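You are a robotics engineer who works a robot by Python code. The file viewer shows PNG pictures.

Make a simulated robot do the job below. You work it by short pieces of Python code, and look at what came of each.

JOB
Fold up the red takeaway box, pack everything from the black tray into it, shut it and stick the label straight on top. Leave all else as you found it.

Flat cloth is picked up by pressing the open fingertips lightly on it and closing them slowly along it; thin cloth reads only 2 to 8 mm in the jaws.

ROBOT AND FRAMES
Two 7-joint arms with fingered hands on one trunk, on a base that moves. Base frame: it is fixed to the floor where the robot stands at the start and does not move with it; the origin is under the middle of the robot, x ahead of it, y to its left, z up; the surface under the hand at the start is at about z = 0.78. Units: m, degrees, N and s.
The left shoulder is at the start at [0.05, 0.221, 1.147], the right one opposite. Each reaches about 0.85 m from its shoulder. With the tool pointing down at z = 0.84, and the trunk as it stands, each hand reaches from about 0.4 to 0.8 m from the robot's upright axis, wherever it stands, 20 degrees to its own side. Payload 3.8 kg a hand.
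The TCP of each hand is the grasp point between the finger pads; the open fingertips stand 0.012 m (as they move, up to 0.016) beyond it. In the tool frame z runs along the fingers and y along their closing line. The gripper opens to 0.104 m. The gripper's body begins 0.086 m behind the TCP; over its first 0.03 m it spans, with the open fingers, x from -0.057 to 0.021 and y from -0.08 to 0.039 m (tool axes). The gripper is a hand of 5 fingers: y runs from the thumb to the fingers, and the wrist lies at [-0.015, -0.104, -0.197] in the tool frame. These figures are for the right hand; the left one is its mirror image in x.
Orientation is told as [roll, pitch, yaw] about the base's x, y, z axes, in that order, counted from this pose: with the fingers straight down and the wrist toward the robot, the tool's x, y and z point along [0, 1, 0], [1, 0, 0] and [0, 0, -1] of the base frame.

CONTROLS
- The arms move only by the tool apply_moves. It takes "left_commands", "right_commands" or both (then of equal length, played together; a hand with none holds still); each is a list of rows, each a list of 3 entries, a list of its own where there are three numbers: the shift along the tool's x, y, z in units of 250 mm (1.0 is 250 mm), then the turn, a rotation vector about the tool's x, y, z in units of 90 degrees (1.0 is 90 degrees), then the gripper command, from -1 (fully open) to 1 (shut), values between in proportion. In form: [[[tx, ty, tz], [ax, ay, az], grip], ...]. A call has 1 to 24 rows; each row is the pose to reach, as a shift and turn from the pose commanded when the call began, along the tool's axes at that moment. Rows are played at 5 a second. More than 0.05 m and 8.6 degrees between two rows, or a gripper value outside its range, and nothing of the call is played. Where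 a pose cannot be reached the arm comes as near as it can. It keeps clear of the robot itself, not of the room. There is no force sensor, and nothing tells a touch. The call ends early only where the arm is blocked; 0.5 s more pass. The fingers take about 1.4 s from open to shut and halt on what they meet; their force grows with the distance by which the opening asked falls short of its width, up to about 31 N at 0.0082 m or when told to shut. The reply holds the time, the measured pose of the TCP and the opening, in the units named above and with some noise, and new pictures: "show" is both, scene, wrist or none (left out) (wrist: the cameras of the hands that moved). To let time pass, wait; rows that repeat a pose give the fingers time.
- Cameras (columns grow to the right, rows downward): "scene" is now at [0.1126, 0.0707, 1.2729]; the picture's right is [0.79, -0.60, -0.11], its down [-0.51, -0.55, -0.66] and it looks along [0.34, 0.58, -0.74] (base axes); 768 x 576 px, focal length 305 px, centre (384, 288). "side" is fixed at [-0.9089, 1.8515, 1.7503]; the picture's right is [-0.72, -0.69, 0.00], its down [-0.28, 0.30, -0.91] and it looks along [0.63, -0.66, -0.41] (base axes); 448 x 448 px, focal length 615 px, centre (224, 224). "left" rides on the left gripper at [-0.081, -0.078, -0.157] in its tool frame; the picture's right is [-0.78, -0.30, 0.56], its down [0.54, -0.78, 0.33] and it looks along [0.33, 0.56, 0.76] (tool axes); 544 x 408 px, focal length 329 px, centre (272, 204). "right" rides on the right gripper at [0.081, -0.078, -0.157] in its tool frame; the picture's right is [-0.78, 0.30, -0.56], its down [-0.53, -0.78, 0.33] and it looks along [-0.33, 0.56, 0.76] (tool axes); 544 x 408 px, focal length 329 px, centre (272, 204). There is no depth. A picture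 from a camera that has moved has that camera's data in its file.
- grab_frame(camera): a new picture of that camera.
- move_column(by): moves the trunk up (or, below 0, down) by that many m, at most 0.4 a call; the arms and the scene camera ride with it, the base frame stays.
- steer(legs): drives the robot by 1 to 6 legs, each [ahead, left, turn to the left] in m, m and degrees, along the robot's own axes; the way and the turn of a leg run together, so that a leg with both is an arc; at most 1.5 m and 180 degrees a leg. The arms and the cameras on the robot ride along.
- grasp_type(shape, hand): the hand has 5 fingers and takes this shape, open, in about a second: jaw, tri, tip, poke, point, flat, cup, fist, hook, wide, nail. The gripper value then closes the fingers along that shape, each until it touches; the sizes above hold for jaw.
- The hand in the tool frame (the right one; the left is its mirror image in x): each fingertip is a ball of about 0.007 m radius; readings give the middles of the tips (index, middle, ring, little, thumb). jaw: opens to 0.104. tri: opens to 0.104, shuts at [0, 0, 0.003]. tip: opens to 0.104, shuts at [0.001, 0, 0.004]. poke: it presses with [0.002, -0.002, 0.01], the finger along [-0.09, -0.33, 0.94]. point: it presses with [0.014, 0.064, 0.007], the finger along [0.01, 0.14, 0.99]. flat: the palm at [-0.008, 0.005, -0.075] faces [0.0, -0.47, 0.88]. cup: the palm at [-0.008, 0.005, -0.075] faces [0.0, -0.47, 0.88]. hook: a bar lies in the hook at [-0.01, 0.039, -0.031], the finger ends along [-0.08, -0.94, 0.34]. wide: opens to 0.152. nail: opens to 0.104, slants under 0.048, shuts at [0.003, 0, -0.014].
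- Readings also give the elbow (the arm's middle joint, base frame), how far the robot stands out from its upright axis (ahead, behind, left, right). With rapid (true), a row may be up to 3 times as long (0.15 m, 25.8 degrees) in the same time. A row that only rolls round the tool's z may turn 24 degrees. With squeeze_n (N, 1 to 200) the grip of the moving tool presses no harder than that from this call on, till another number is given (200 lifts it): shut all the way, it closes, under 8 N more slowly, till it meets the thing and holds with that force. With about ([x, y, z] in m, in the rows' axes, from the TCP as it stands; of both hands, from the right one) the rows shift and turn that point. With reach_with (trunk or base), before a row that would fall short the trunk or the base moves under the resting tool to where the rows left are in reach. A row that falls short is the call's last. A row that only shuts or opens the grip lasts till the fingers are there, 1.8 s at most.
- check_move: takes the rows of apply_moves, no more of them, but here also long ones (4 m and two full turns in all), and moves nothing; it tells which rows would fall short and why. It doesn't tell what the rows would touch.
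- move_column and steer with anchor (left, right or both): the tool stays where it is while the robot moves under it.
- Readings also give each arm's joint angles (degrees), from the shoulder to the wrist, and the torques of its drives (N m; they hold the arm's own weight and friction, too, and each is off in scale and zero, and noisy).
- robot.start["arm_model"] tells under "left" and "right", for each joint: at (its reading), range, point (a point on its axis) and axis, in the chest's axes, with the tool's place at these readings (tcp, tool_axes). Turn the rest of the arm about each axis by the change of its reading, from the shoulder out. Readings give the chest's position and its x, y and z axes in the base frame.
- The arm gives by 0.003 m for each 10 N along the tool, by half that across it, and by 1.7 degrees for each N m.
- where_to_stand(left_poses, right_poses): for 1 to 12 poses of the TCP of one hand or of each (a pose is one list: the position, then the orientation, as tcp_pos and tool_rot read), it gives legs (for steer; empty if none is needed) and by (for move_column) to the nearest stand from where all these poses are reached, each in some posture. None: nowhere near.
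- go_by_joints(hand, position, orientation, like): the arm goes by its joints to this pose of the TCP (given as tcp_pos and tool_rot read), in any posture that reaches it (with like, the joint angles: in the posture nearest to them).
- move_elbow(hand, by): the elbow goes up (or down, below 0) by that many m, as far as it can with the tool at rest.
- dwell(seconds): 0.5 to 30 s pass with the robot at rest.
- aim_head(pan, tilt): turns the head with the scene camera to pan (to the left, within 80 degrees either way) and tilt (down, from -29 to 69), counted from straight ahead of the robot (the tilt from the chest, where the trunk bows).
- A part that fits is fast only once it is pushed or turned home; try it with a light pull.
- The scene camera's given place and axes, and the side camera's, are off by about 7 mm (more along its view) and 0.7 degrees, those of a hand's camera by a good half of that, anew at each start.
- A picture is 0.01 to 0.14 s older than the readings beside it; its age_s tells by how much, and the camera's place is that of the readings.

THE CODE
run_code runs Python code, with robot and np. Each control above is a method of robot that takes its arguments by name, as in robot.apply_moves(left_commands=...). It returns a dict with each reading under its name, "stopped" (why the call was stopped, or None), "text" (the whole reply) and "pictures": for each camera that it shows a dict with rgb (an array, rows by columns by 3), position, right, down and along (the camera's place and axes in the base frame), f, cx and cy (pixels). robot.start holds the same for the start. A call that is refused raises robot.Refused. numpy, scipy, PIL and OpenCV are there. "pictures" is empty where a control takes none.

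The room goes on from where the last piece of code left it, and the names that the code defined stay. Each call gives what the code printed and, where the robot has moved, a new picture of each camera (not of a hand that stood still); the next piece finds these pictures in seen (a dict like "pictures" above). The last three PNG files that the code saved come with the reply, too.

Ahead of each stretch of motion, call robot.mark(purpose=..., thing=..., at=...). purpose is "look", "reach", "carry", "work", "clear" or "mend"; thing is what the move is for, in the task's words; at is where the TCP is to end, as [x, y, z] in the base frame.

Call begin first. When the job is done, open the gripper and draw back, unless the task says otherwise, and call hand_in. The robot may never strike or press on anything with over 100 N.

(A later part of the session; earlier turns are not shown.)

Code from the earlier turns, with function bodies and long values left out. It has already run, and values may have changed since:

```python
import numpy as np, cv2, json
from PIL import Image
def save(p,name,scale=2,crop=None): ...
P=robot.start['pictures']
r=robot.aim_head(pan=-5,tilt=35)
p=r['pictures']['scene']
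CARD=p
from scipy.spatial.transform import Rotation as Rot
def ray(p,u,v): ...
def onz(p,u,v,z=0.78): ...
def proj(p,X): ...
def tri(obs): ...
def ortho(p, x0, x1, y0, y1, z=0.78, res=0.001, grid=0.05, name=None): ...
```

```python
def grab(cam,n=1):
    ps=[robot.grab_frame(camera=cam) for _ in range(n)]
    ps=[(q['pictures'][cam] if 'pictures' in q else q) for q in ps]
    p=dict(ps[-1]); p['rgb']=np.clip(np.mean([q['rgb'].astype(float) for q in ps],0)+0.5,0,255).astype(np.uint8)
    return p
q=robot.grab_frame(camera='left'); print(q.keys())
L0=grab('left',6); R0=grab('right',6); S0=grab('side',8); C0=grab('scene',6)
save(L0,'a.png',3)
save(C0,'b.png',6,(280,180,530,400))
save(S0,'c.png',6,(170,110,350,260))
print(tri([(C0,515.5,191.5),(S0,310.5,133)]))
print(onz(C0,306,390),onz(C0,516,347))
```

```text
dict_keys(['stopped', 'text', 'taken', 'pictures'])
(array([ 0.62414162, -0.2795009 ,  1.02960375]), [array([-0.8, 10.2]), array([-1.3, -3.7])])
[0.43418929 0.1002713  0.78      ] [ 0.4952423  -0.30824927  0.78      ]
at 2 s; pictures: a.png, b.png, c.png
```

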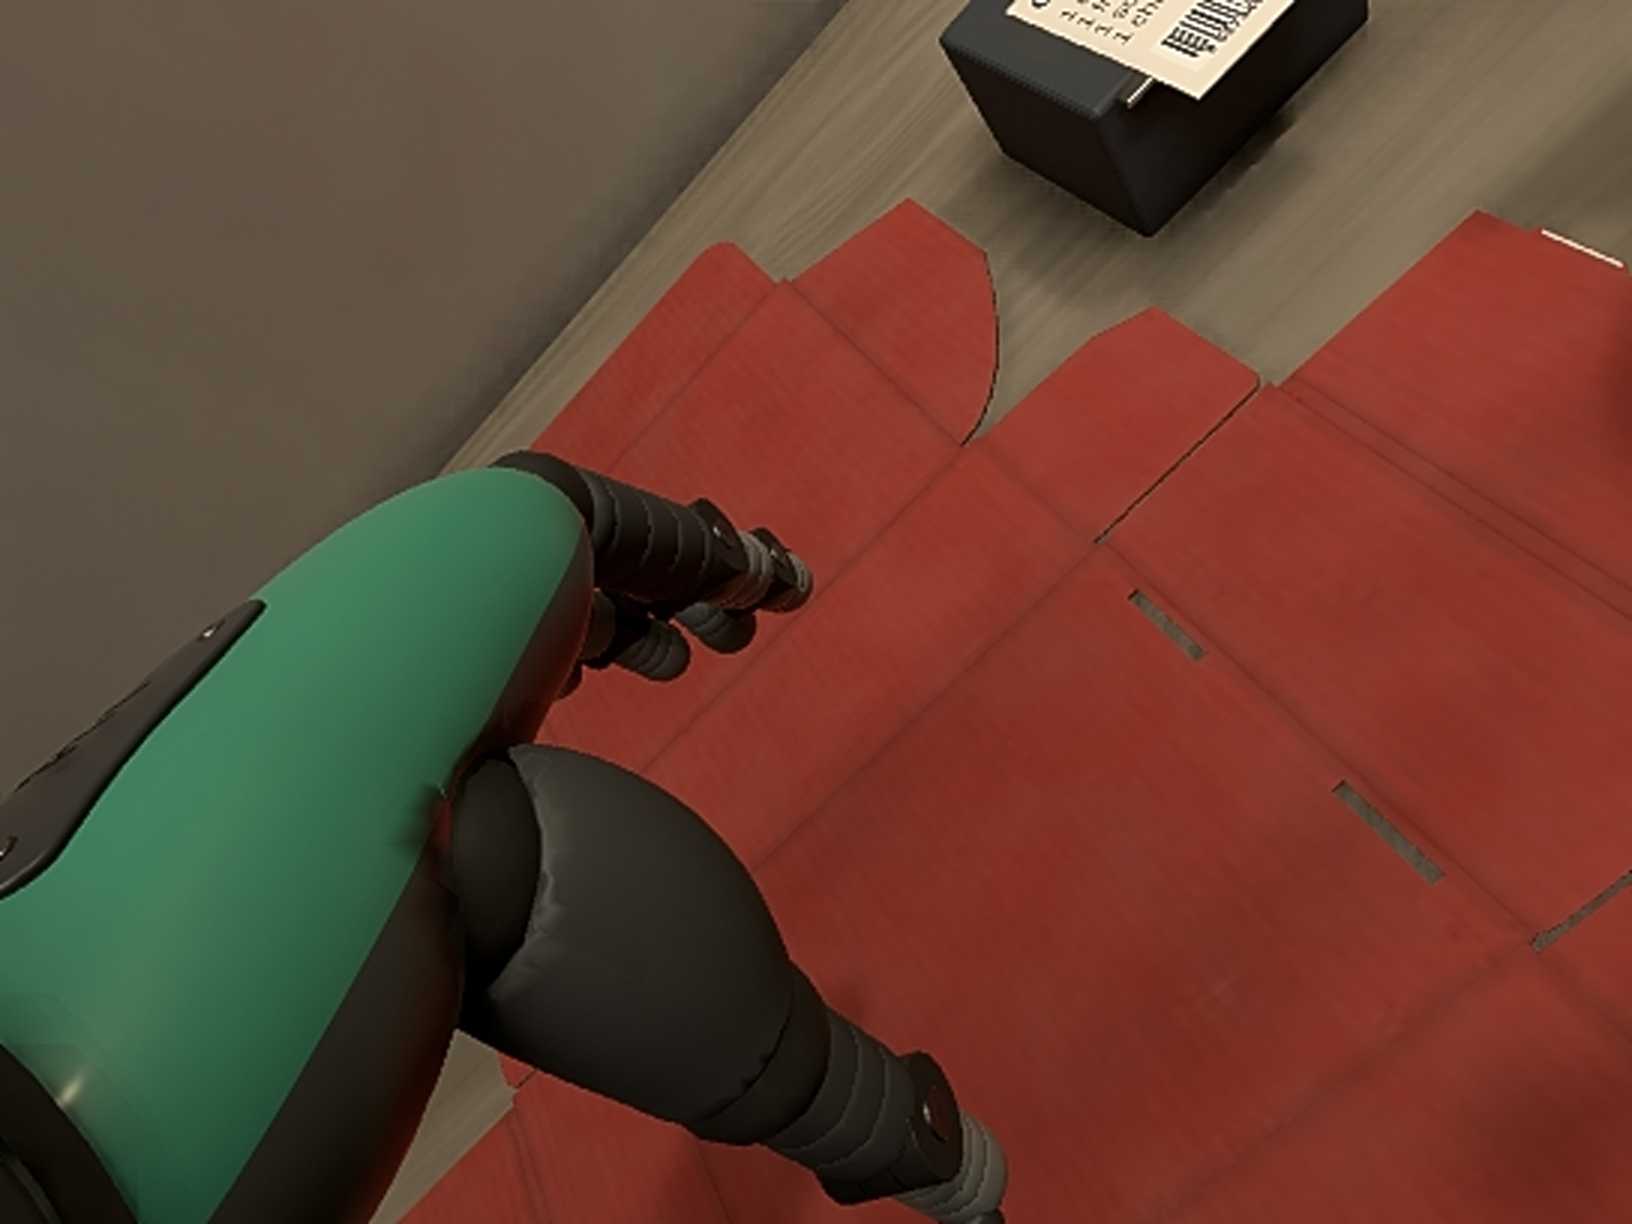

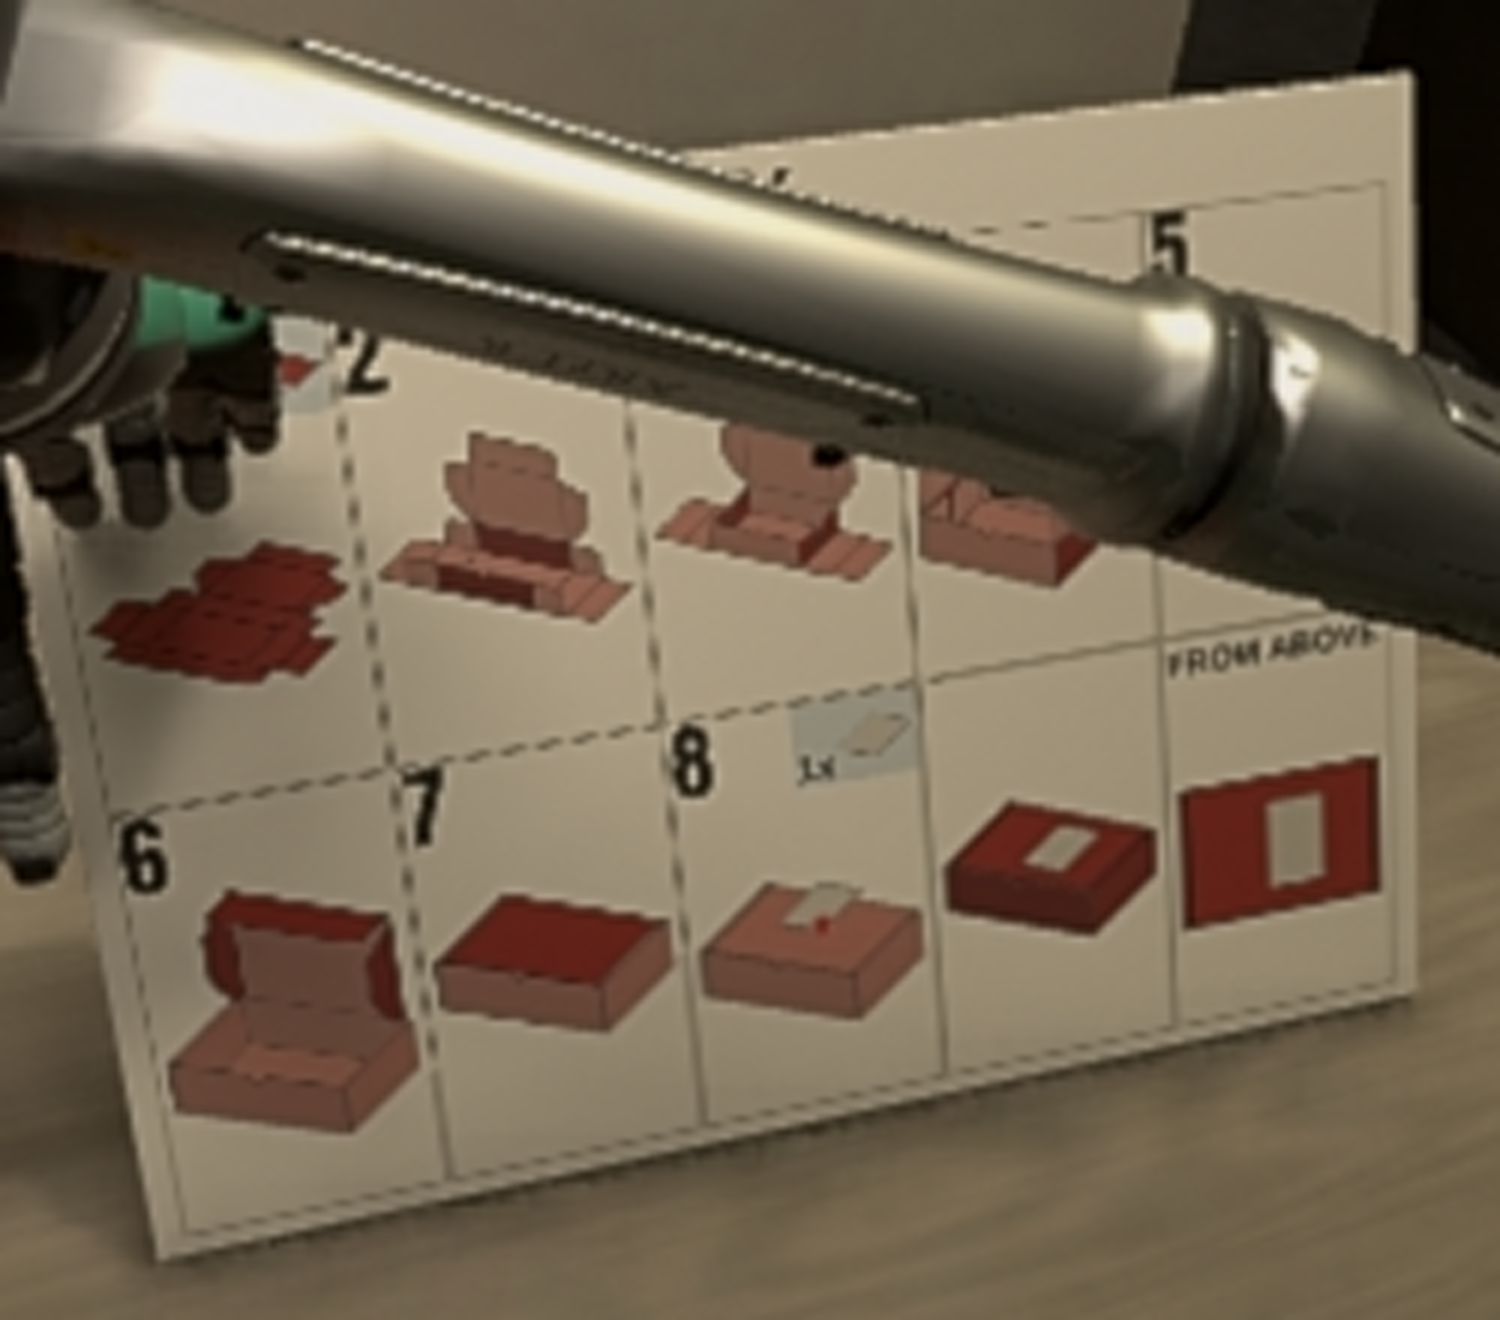

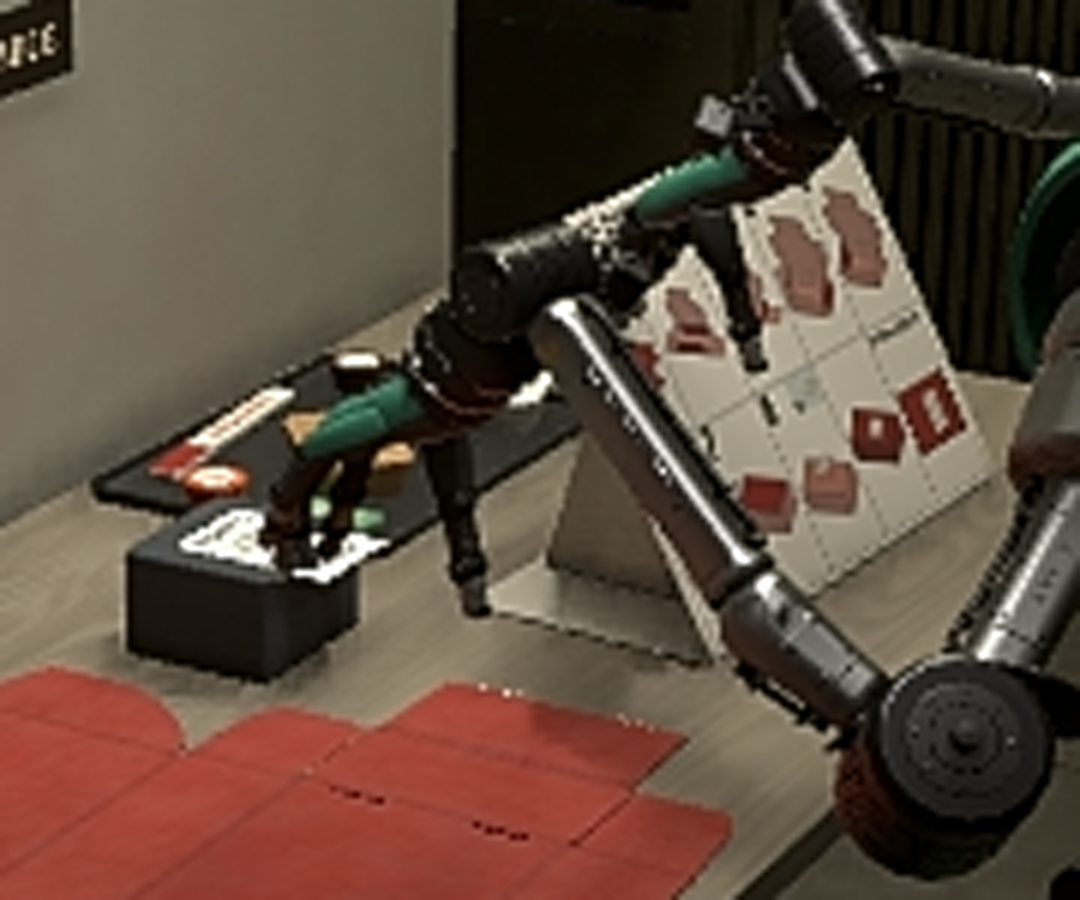

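```python
SC=P['scene']
# right-side features seen by left cam (3x px), first scene picture (crop 3x) and card picture
def s3(u,v): return (260+u/3,140+v/3)
feats={
'inner_far':[(L0,1479/3,210/3),(SC,*s3(815,478)),(C0,489/2,691/2),(R0,181/2.5,463/2.5)],
'lidflap':[(L0,909/3,199/3),(SC,*s3(736,203)),],
'lidflap_tip':[(L0,909/3,199/3),(SC,*s3(801,243)),(C0,395/2,564/2)],
'basecorner_br':[(L0,1097/3,543/3),(SC,*s3(597,373)),(C0,297/2,729/2)],
'basecorner_fr':[(L0,1533/3,941/3),(SC,*s3(455,538)),(C0,240/2,935/2)],
'inner_near':[(SC,*s3(698,664)),(C0,486/2,856/2)],
'card_bl':[(R0,343/2.5,858/2.5),(SC,*s3(917,721)),(C0,306,390)],
}
for k,o in feats.items():
    X,e=tri(o); print(k,np.round(X,4),e,[np.round(onz(p,u,v,0.782)[:2],4) for p,u,v in o])
ortho(L0,0.25,0.85,0.15,0.75,z=0.782,res=0.0005,name='a.png');
```

```text
inner_far [0.5456 0.2319 0.771 ] [array([-0.1,  0.1]), array([ 2. , -0.8]), array([1.6, 0.4]), array([-6. , -0.3])] [array([0.5383, 0.2362]), array([0.5318, 0.2296]), array([0.5384, 0.2302]), array([0.5443, 0.2257])]
lidflap [0.6341 0.3904 0.8671] [array([-0., -0.]), array([0., 0.])] [array([0.7418, 0.3951]), array([0.7436, 0.4574])]
lidflap_tip [0.7502 0.3951 0.7718] [array([1.3, 1.3]), array([-0.2, -1.3]), array([ 0.8, -0.2])] [array([0.7418, 0.3951]), array([0.7331, 0.3849]), array([0.7377, 0.3886])]
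basecorner_br [0.5163 0.4058 0.7679] [array([ 0.2, -0.2]), array([-0.4, -0.9]), array([1.1, 0.6])] [array([0.508 , 0.4049]), array([0.5035, 0.3937]), array([0.5078, 0.397 ])]
basecorner_fr [0.331  0.3598 0.7732] [array([-0.2, -3.6]), array([-0.9, -1.5]), array([0.9, 2.4])] [array([0.328 , 0.3617]), array([0.3262, 0.3507]), array([0.3313, 0.3564])]
inner_near [0.3743 0.1932 0.7793] [array([ 0.3, -1. ]), array([0.4, 1. ])] [array([0.3712, 0.1916]), array([0.3748, 0.1931])]
card_bl [0.4313 0.0953 0.786 ] [array([-6.5,  1.7]), array([ 2. , -1.1]), array([ 2.2, -0.4])] [array([0.4352, 0.0895]), array([0.43  , 0.0964]), array([0.4331, 0.0998])]
at 2 s; pictures: a.png
```

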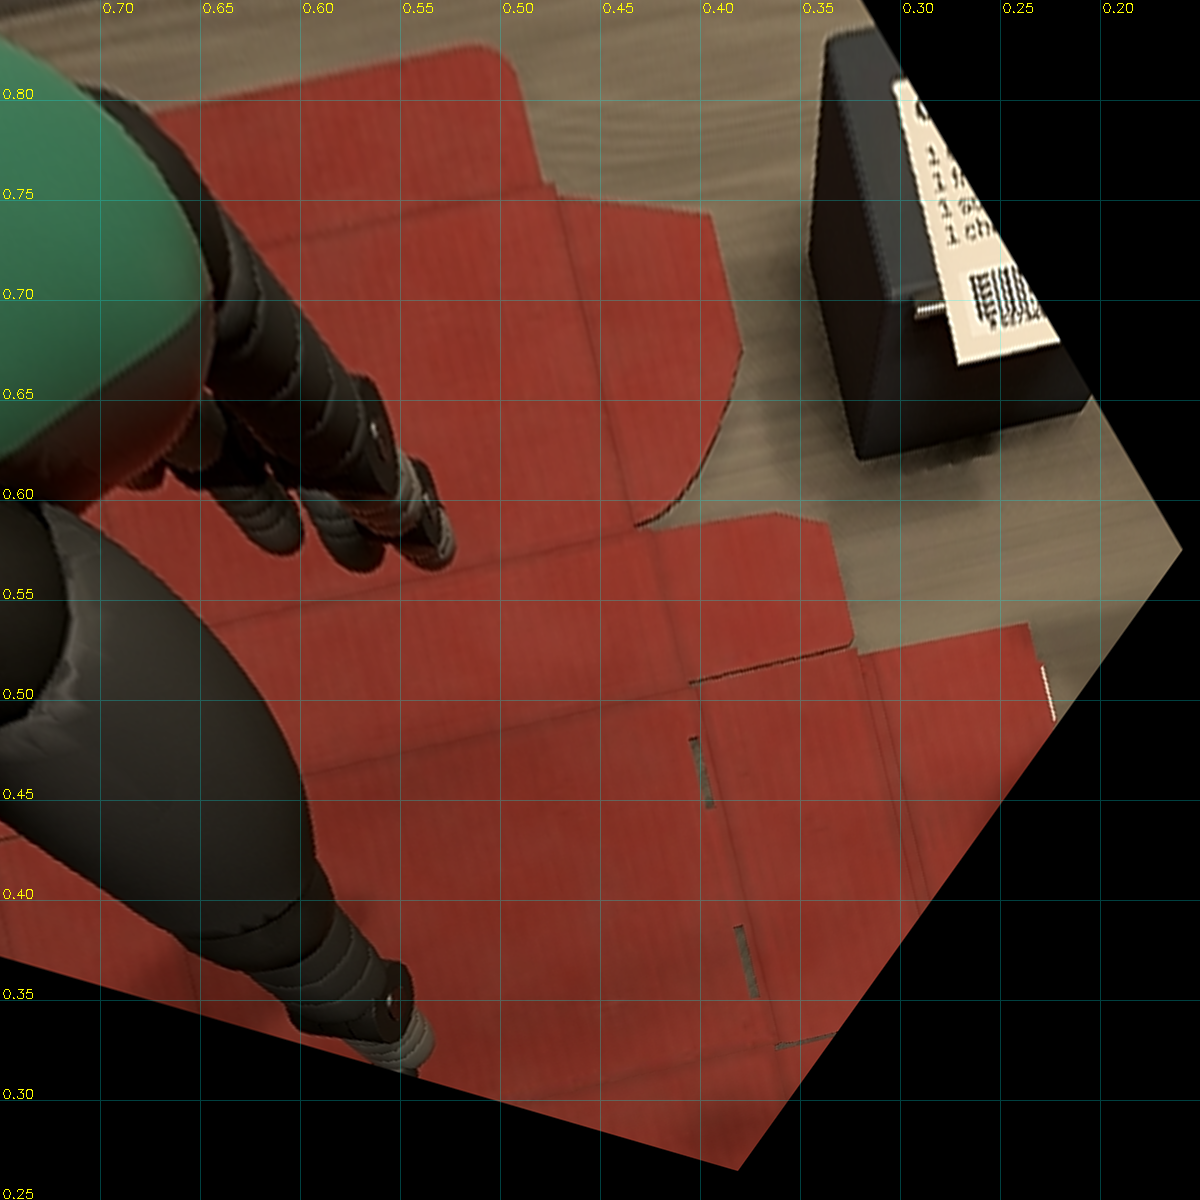

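```python
robot.mark(purpose="reach", thing="red takeaway box", at=[0.29,0.58,0.99])
r=robot.steer(legs=[[-0.115,0.40,13.0]])
print(r['text'])
C1=grab('scene',5)
save(C1,'a.png',2)
```

```text
time: 5.1
left_tcp_pos: [0.1113, 0.9189, 0.969]
left_tool_rot: [0.0, -0.1, 13.3]
left_finger_gap: 0.1036
left_shape: jaw
left_fingertips: [[-0.0063, 0.0577, 0.0024], [0.0107, 0.0591, 0.0042], [0.0283, 0.0599, -0.0001], [0.0432, 0.0573, -0.0187], [0.0001, -0.0585, 0.0018]]
left_joint angles: [-8.0, 47.4, 46.8, 125.1, 62.5, -92.9, 1.1]
left_joint torques: [4.27, 10.29, 4.74, 3.53, -0.03, 0.72, -0.05]
left_elbow: [-0.2415, 0.8285, 0.9687]
right_tcp_pos: [0.2916, 0.5824, 0.9941]
right_tool_rot: [0.0, 0.0, 13.4]
right_finger_gap: 0.1035
right_shape: jaw
right_fingertips: [[0.0062, 0.0575, 0.0029], [-0.0108, 0.0587, 0.0038], [-0.0279, 0.0589, -0.0008], [-0.0436, 0.0565, -0.0194], [-0.0001, -0.0586, 0.0016]]
right_joint angles: [85.8, 9.3, -71.5, 101.1, -137.5, 103.5, -102.5]
right_joint torques: [11.87, -0.52, 7.64, 3.32, -0.67, -0.1, -0.14]
right_elbow: [0.2266, 0.2301, 1.0951]
trunk travel left (down, up): [-0.225, 0.231]
robot x, y, heading: [-0.1623, 0.3881, 13.5]
stands out: [0.558, 0.376, 0.517, 0.348]
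chest position: [-0.1454, 0.3887, 1.1523]
chest axes: [[0.9631, 0.2292, -0.1413], [-0.2314, 0.9729, 0.0011], [0.1377, 0.0316, 0.99]]
head pan, tilt: [-4.9, 35.1]
at 5 s; pictures: scene, right, left, side, a.png
```

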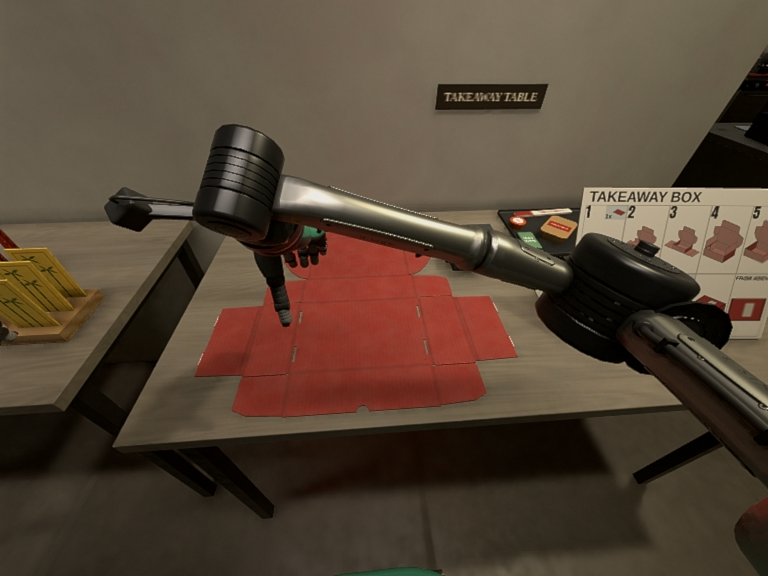

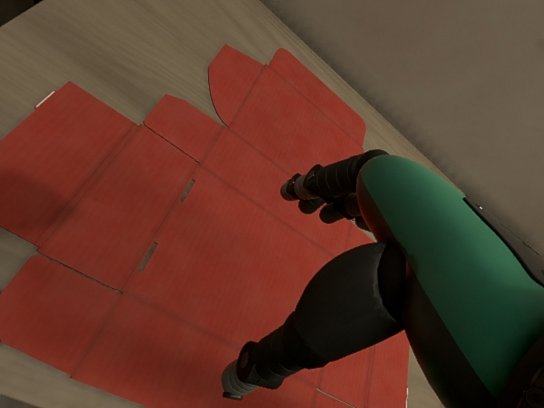

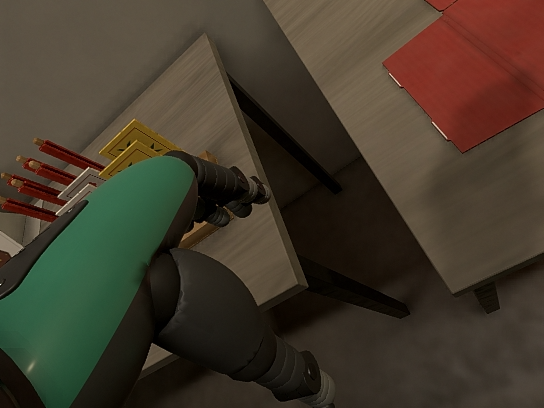

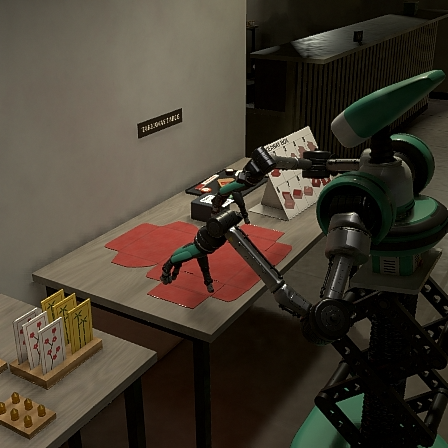

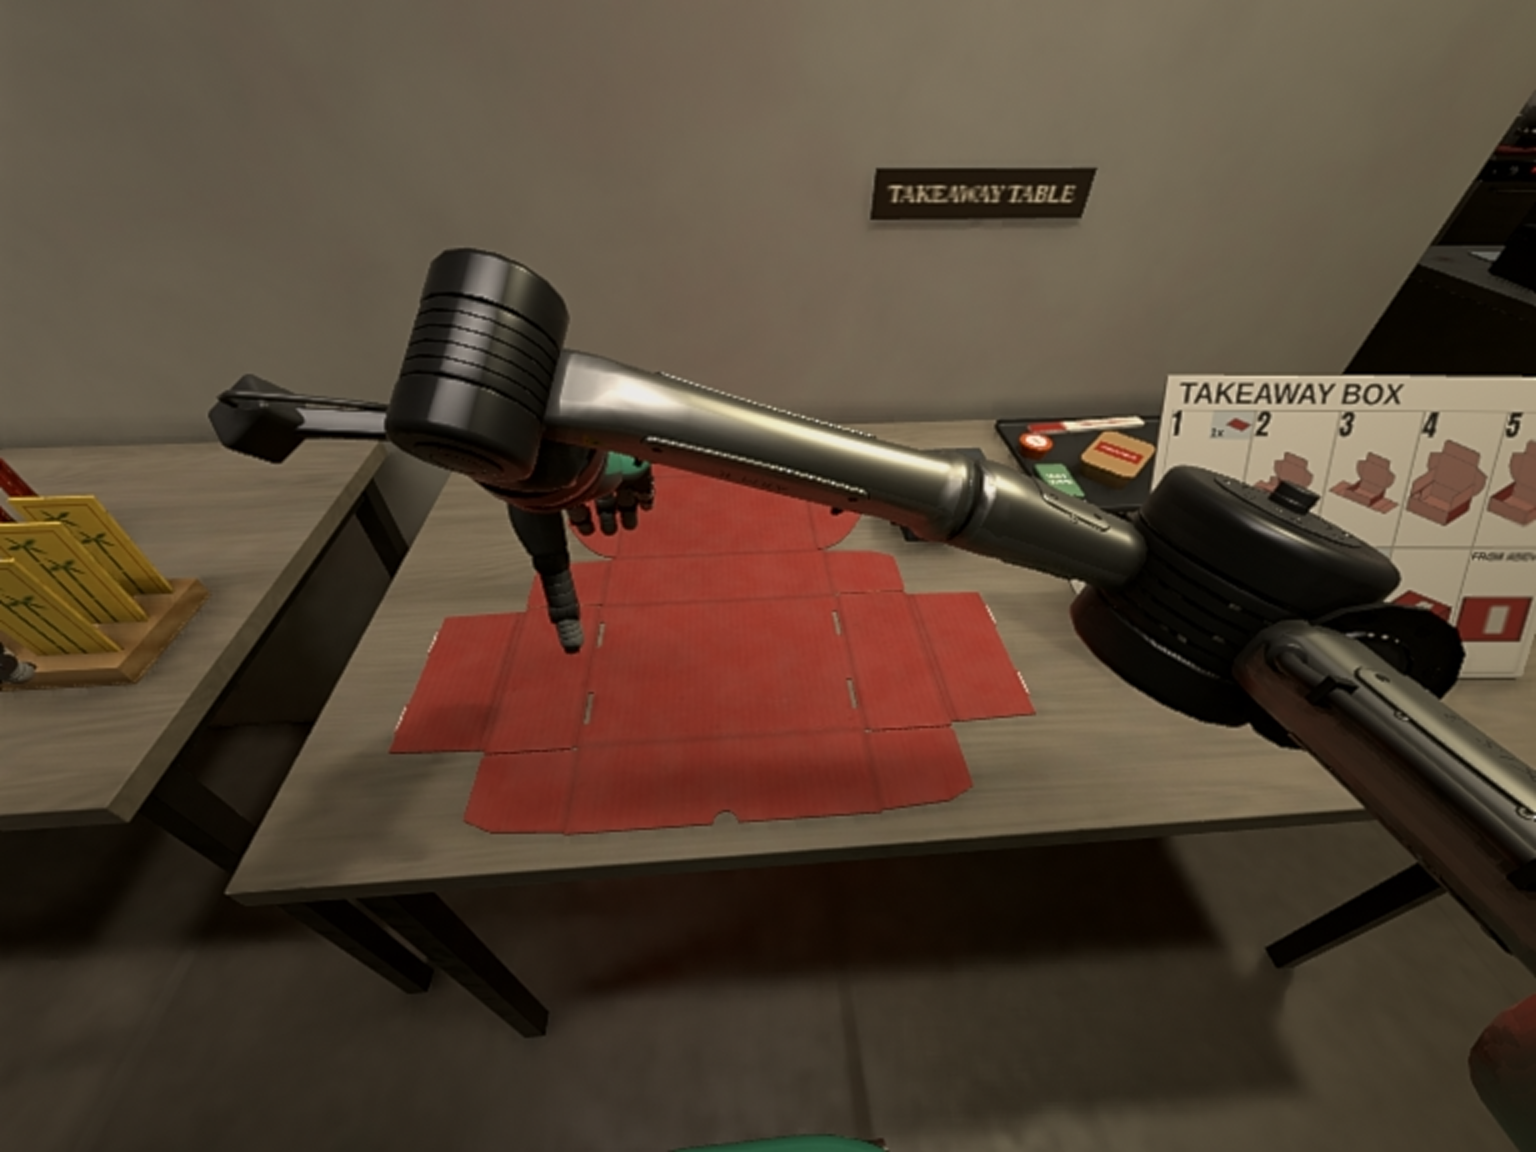

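```python
L1=grab('left',6); R1=grab('right',6); S1=grab('side',8); C1=grab('scene',8)
ST1=r
print(C1['position'],R1['position'],L1['position'])
save(R1,'a.png',3)
save(C1,'b.png',4,(180,200,560,450))
save(C1,'c.png',5,(480,180,768,350))
```

```text
[-0.0041  0.4141  1.2802] [0.1958 0.6433 1.1513] [0.0557 0.8218 1.1279]
at 5 s; pictures: a.png, b.png, c.png
```

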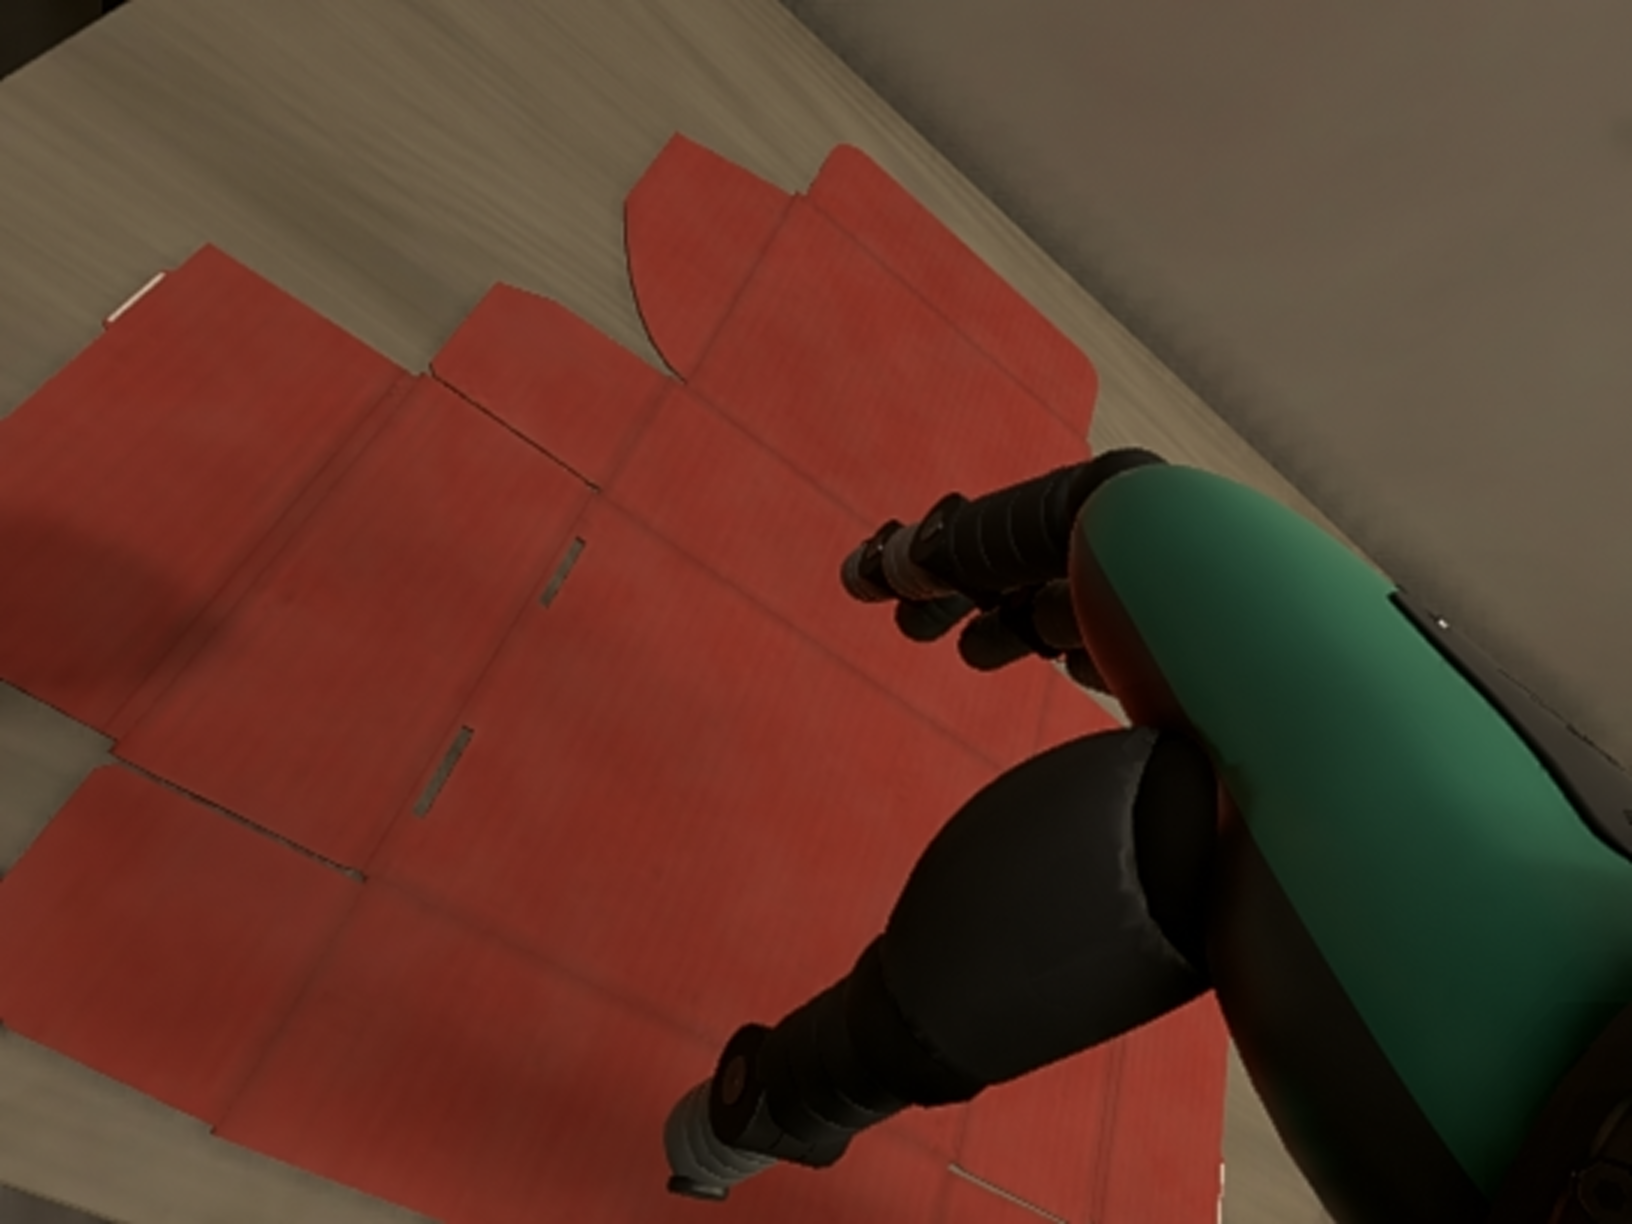

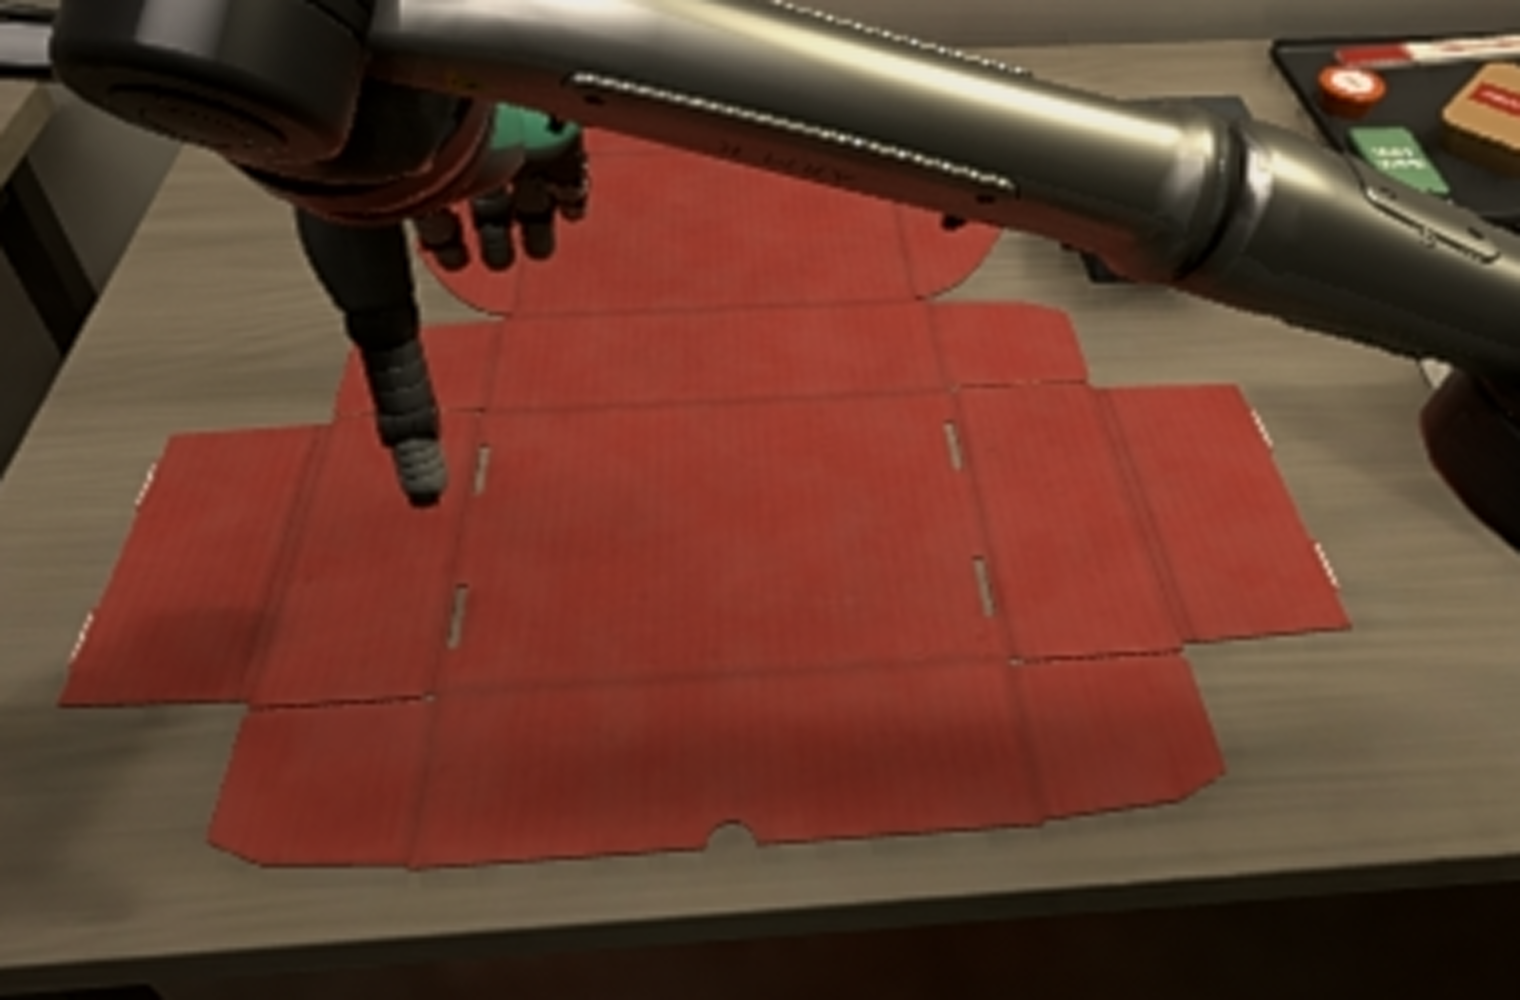

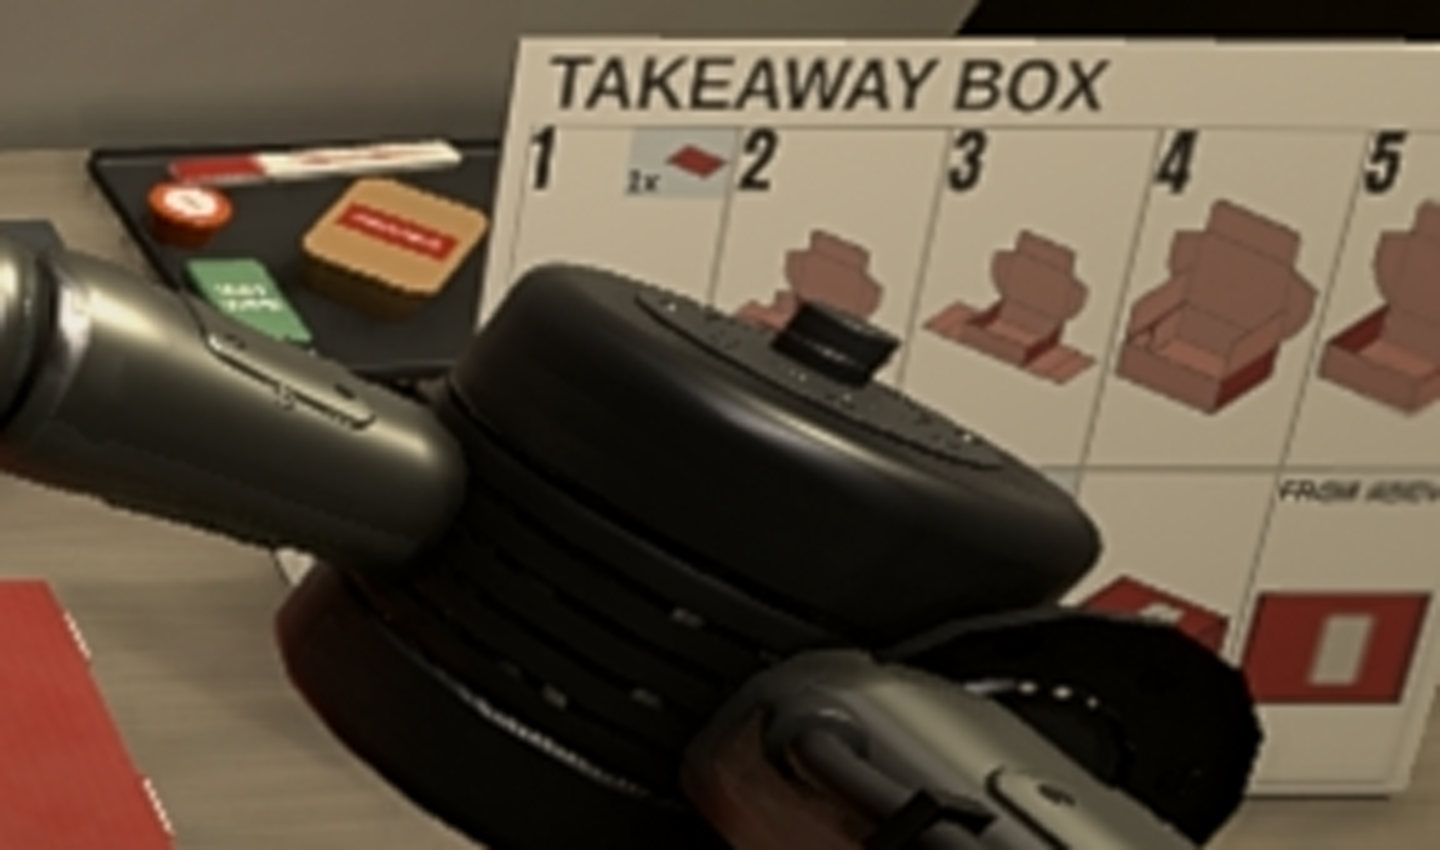

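```python
from scipy.optimize import least_squares
R_ZERO=np.array([[0,1,0],[1,0,0],[0,0,-1]],float).T
def toolR(rpy): return Rot.from_euler('xyz',rpy,degrees=True).as_matrix()@R_ZERO
def rpy_of(R): return Rot.from_matrix(R@R_ZERO.T).as_euler('xyz',degrees=True)
def pose_of(st,h): return np.array(st[h+'_tcp_pos']),toolR(st[h+'_tool_rot'])
def tips_of(st,h):
    p,R=pose_of(st,h); return p+np.array(st[h+'_fingertips'])@R.T
def draw(p,pts,scale=3,crop=None,name='a.png',rad=None,lines=None,col=(0,255,0)):
    im=p['rgb']; x0=y0=0
    if crop is not None:
        x0,y0,x1,y1=crop; im=im[y0:y1,x0:x1]
    im=np.ascontiguousarray(cv2.resize(im,None,fx=scale,fy=scale,interpolation=cv2.INTER_CUBIC))
    for X in pts:
        u=(proj(p,X)-[x0,y0])*scale
        rr=3 if rad is None else int(rad*p['f']/((np.asarray(X)-p['position'])@p['along'])*scale)
        if rr>0: cv2.circle(im,(int(u[0]),int(u[1])),rr,(0,255,255),1,cv2.LINE_AA)
    for ln in (lines or []):
        ln=np.asarray(ln)
        if ((ln-p['position'])@p['along']).min()<0.02: continue
        u=((proj(p,ln)-[x0,y0])*scale-0.5)*16
        cv2.polylines(im,[u.astype(np.int32)],False,col,1,cv2.LINE_AA,4)
    if name: Image.fromarray(im).save(name)
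    return im
draw(R1,tips_of(ST1,'right'),5,(200,140,420,408),'a.png',0.007)
draw(L1,tips_of(ST1,'left'),4,(160,40,500,408),'b.png',0.007)
draw(C1,tips_of(ST1,'right'),10,(240,220,350,340),'c.png',0.007);
```

```text
at 5 s; pictures: a.png, b.png, c.png
```

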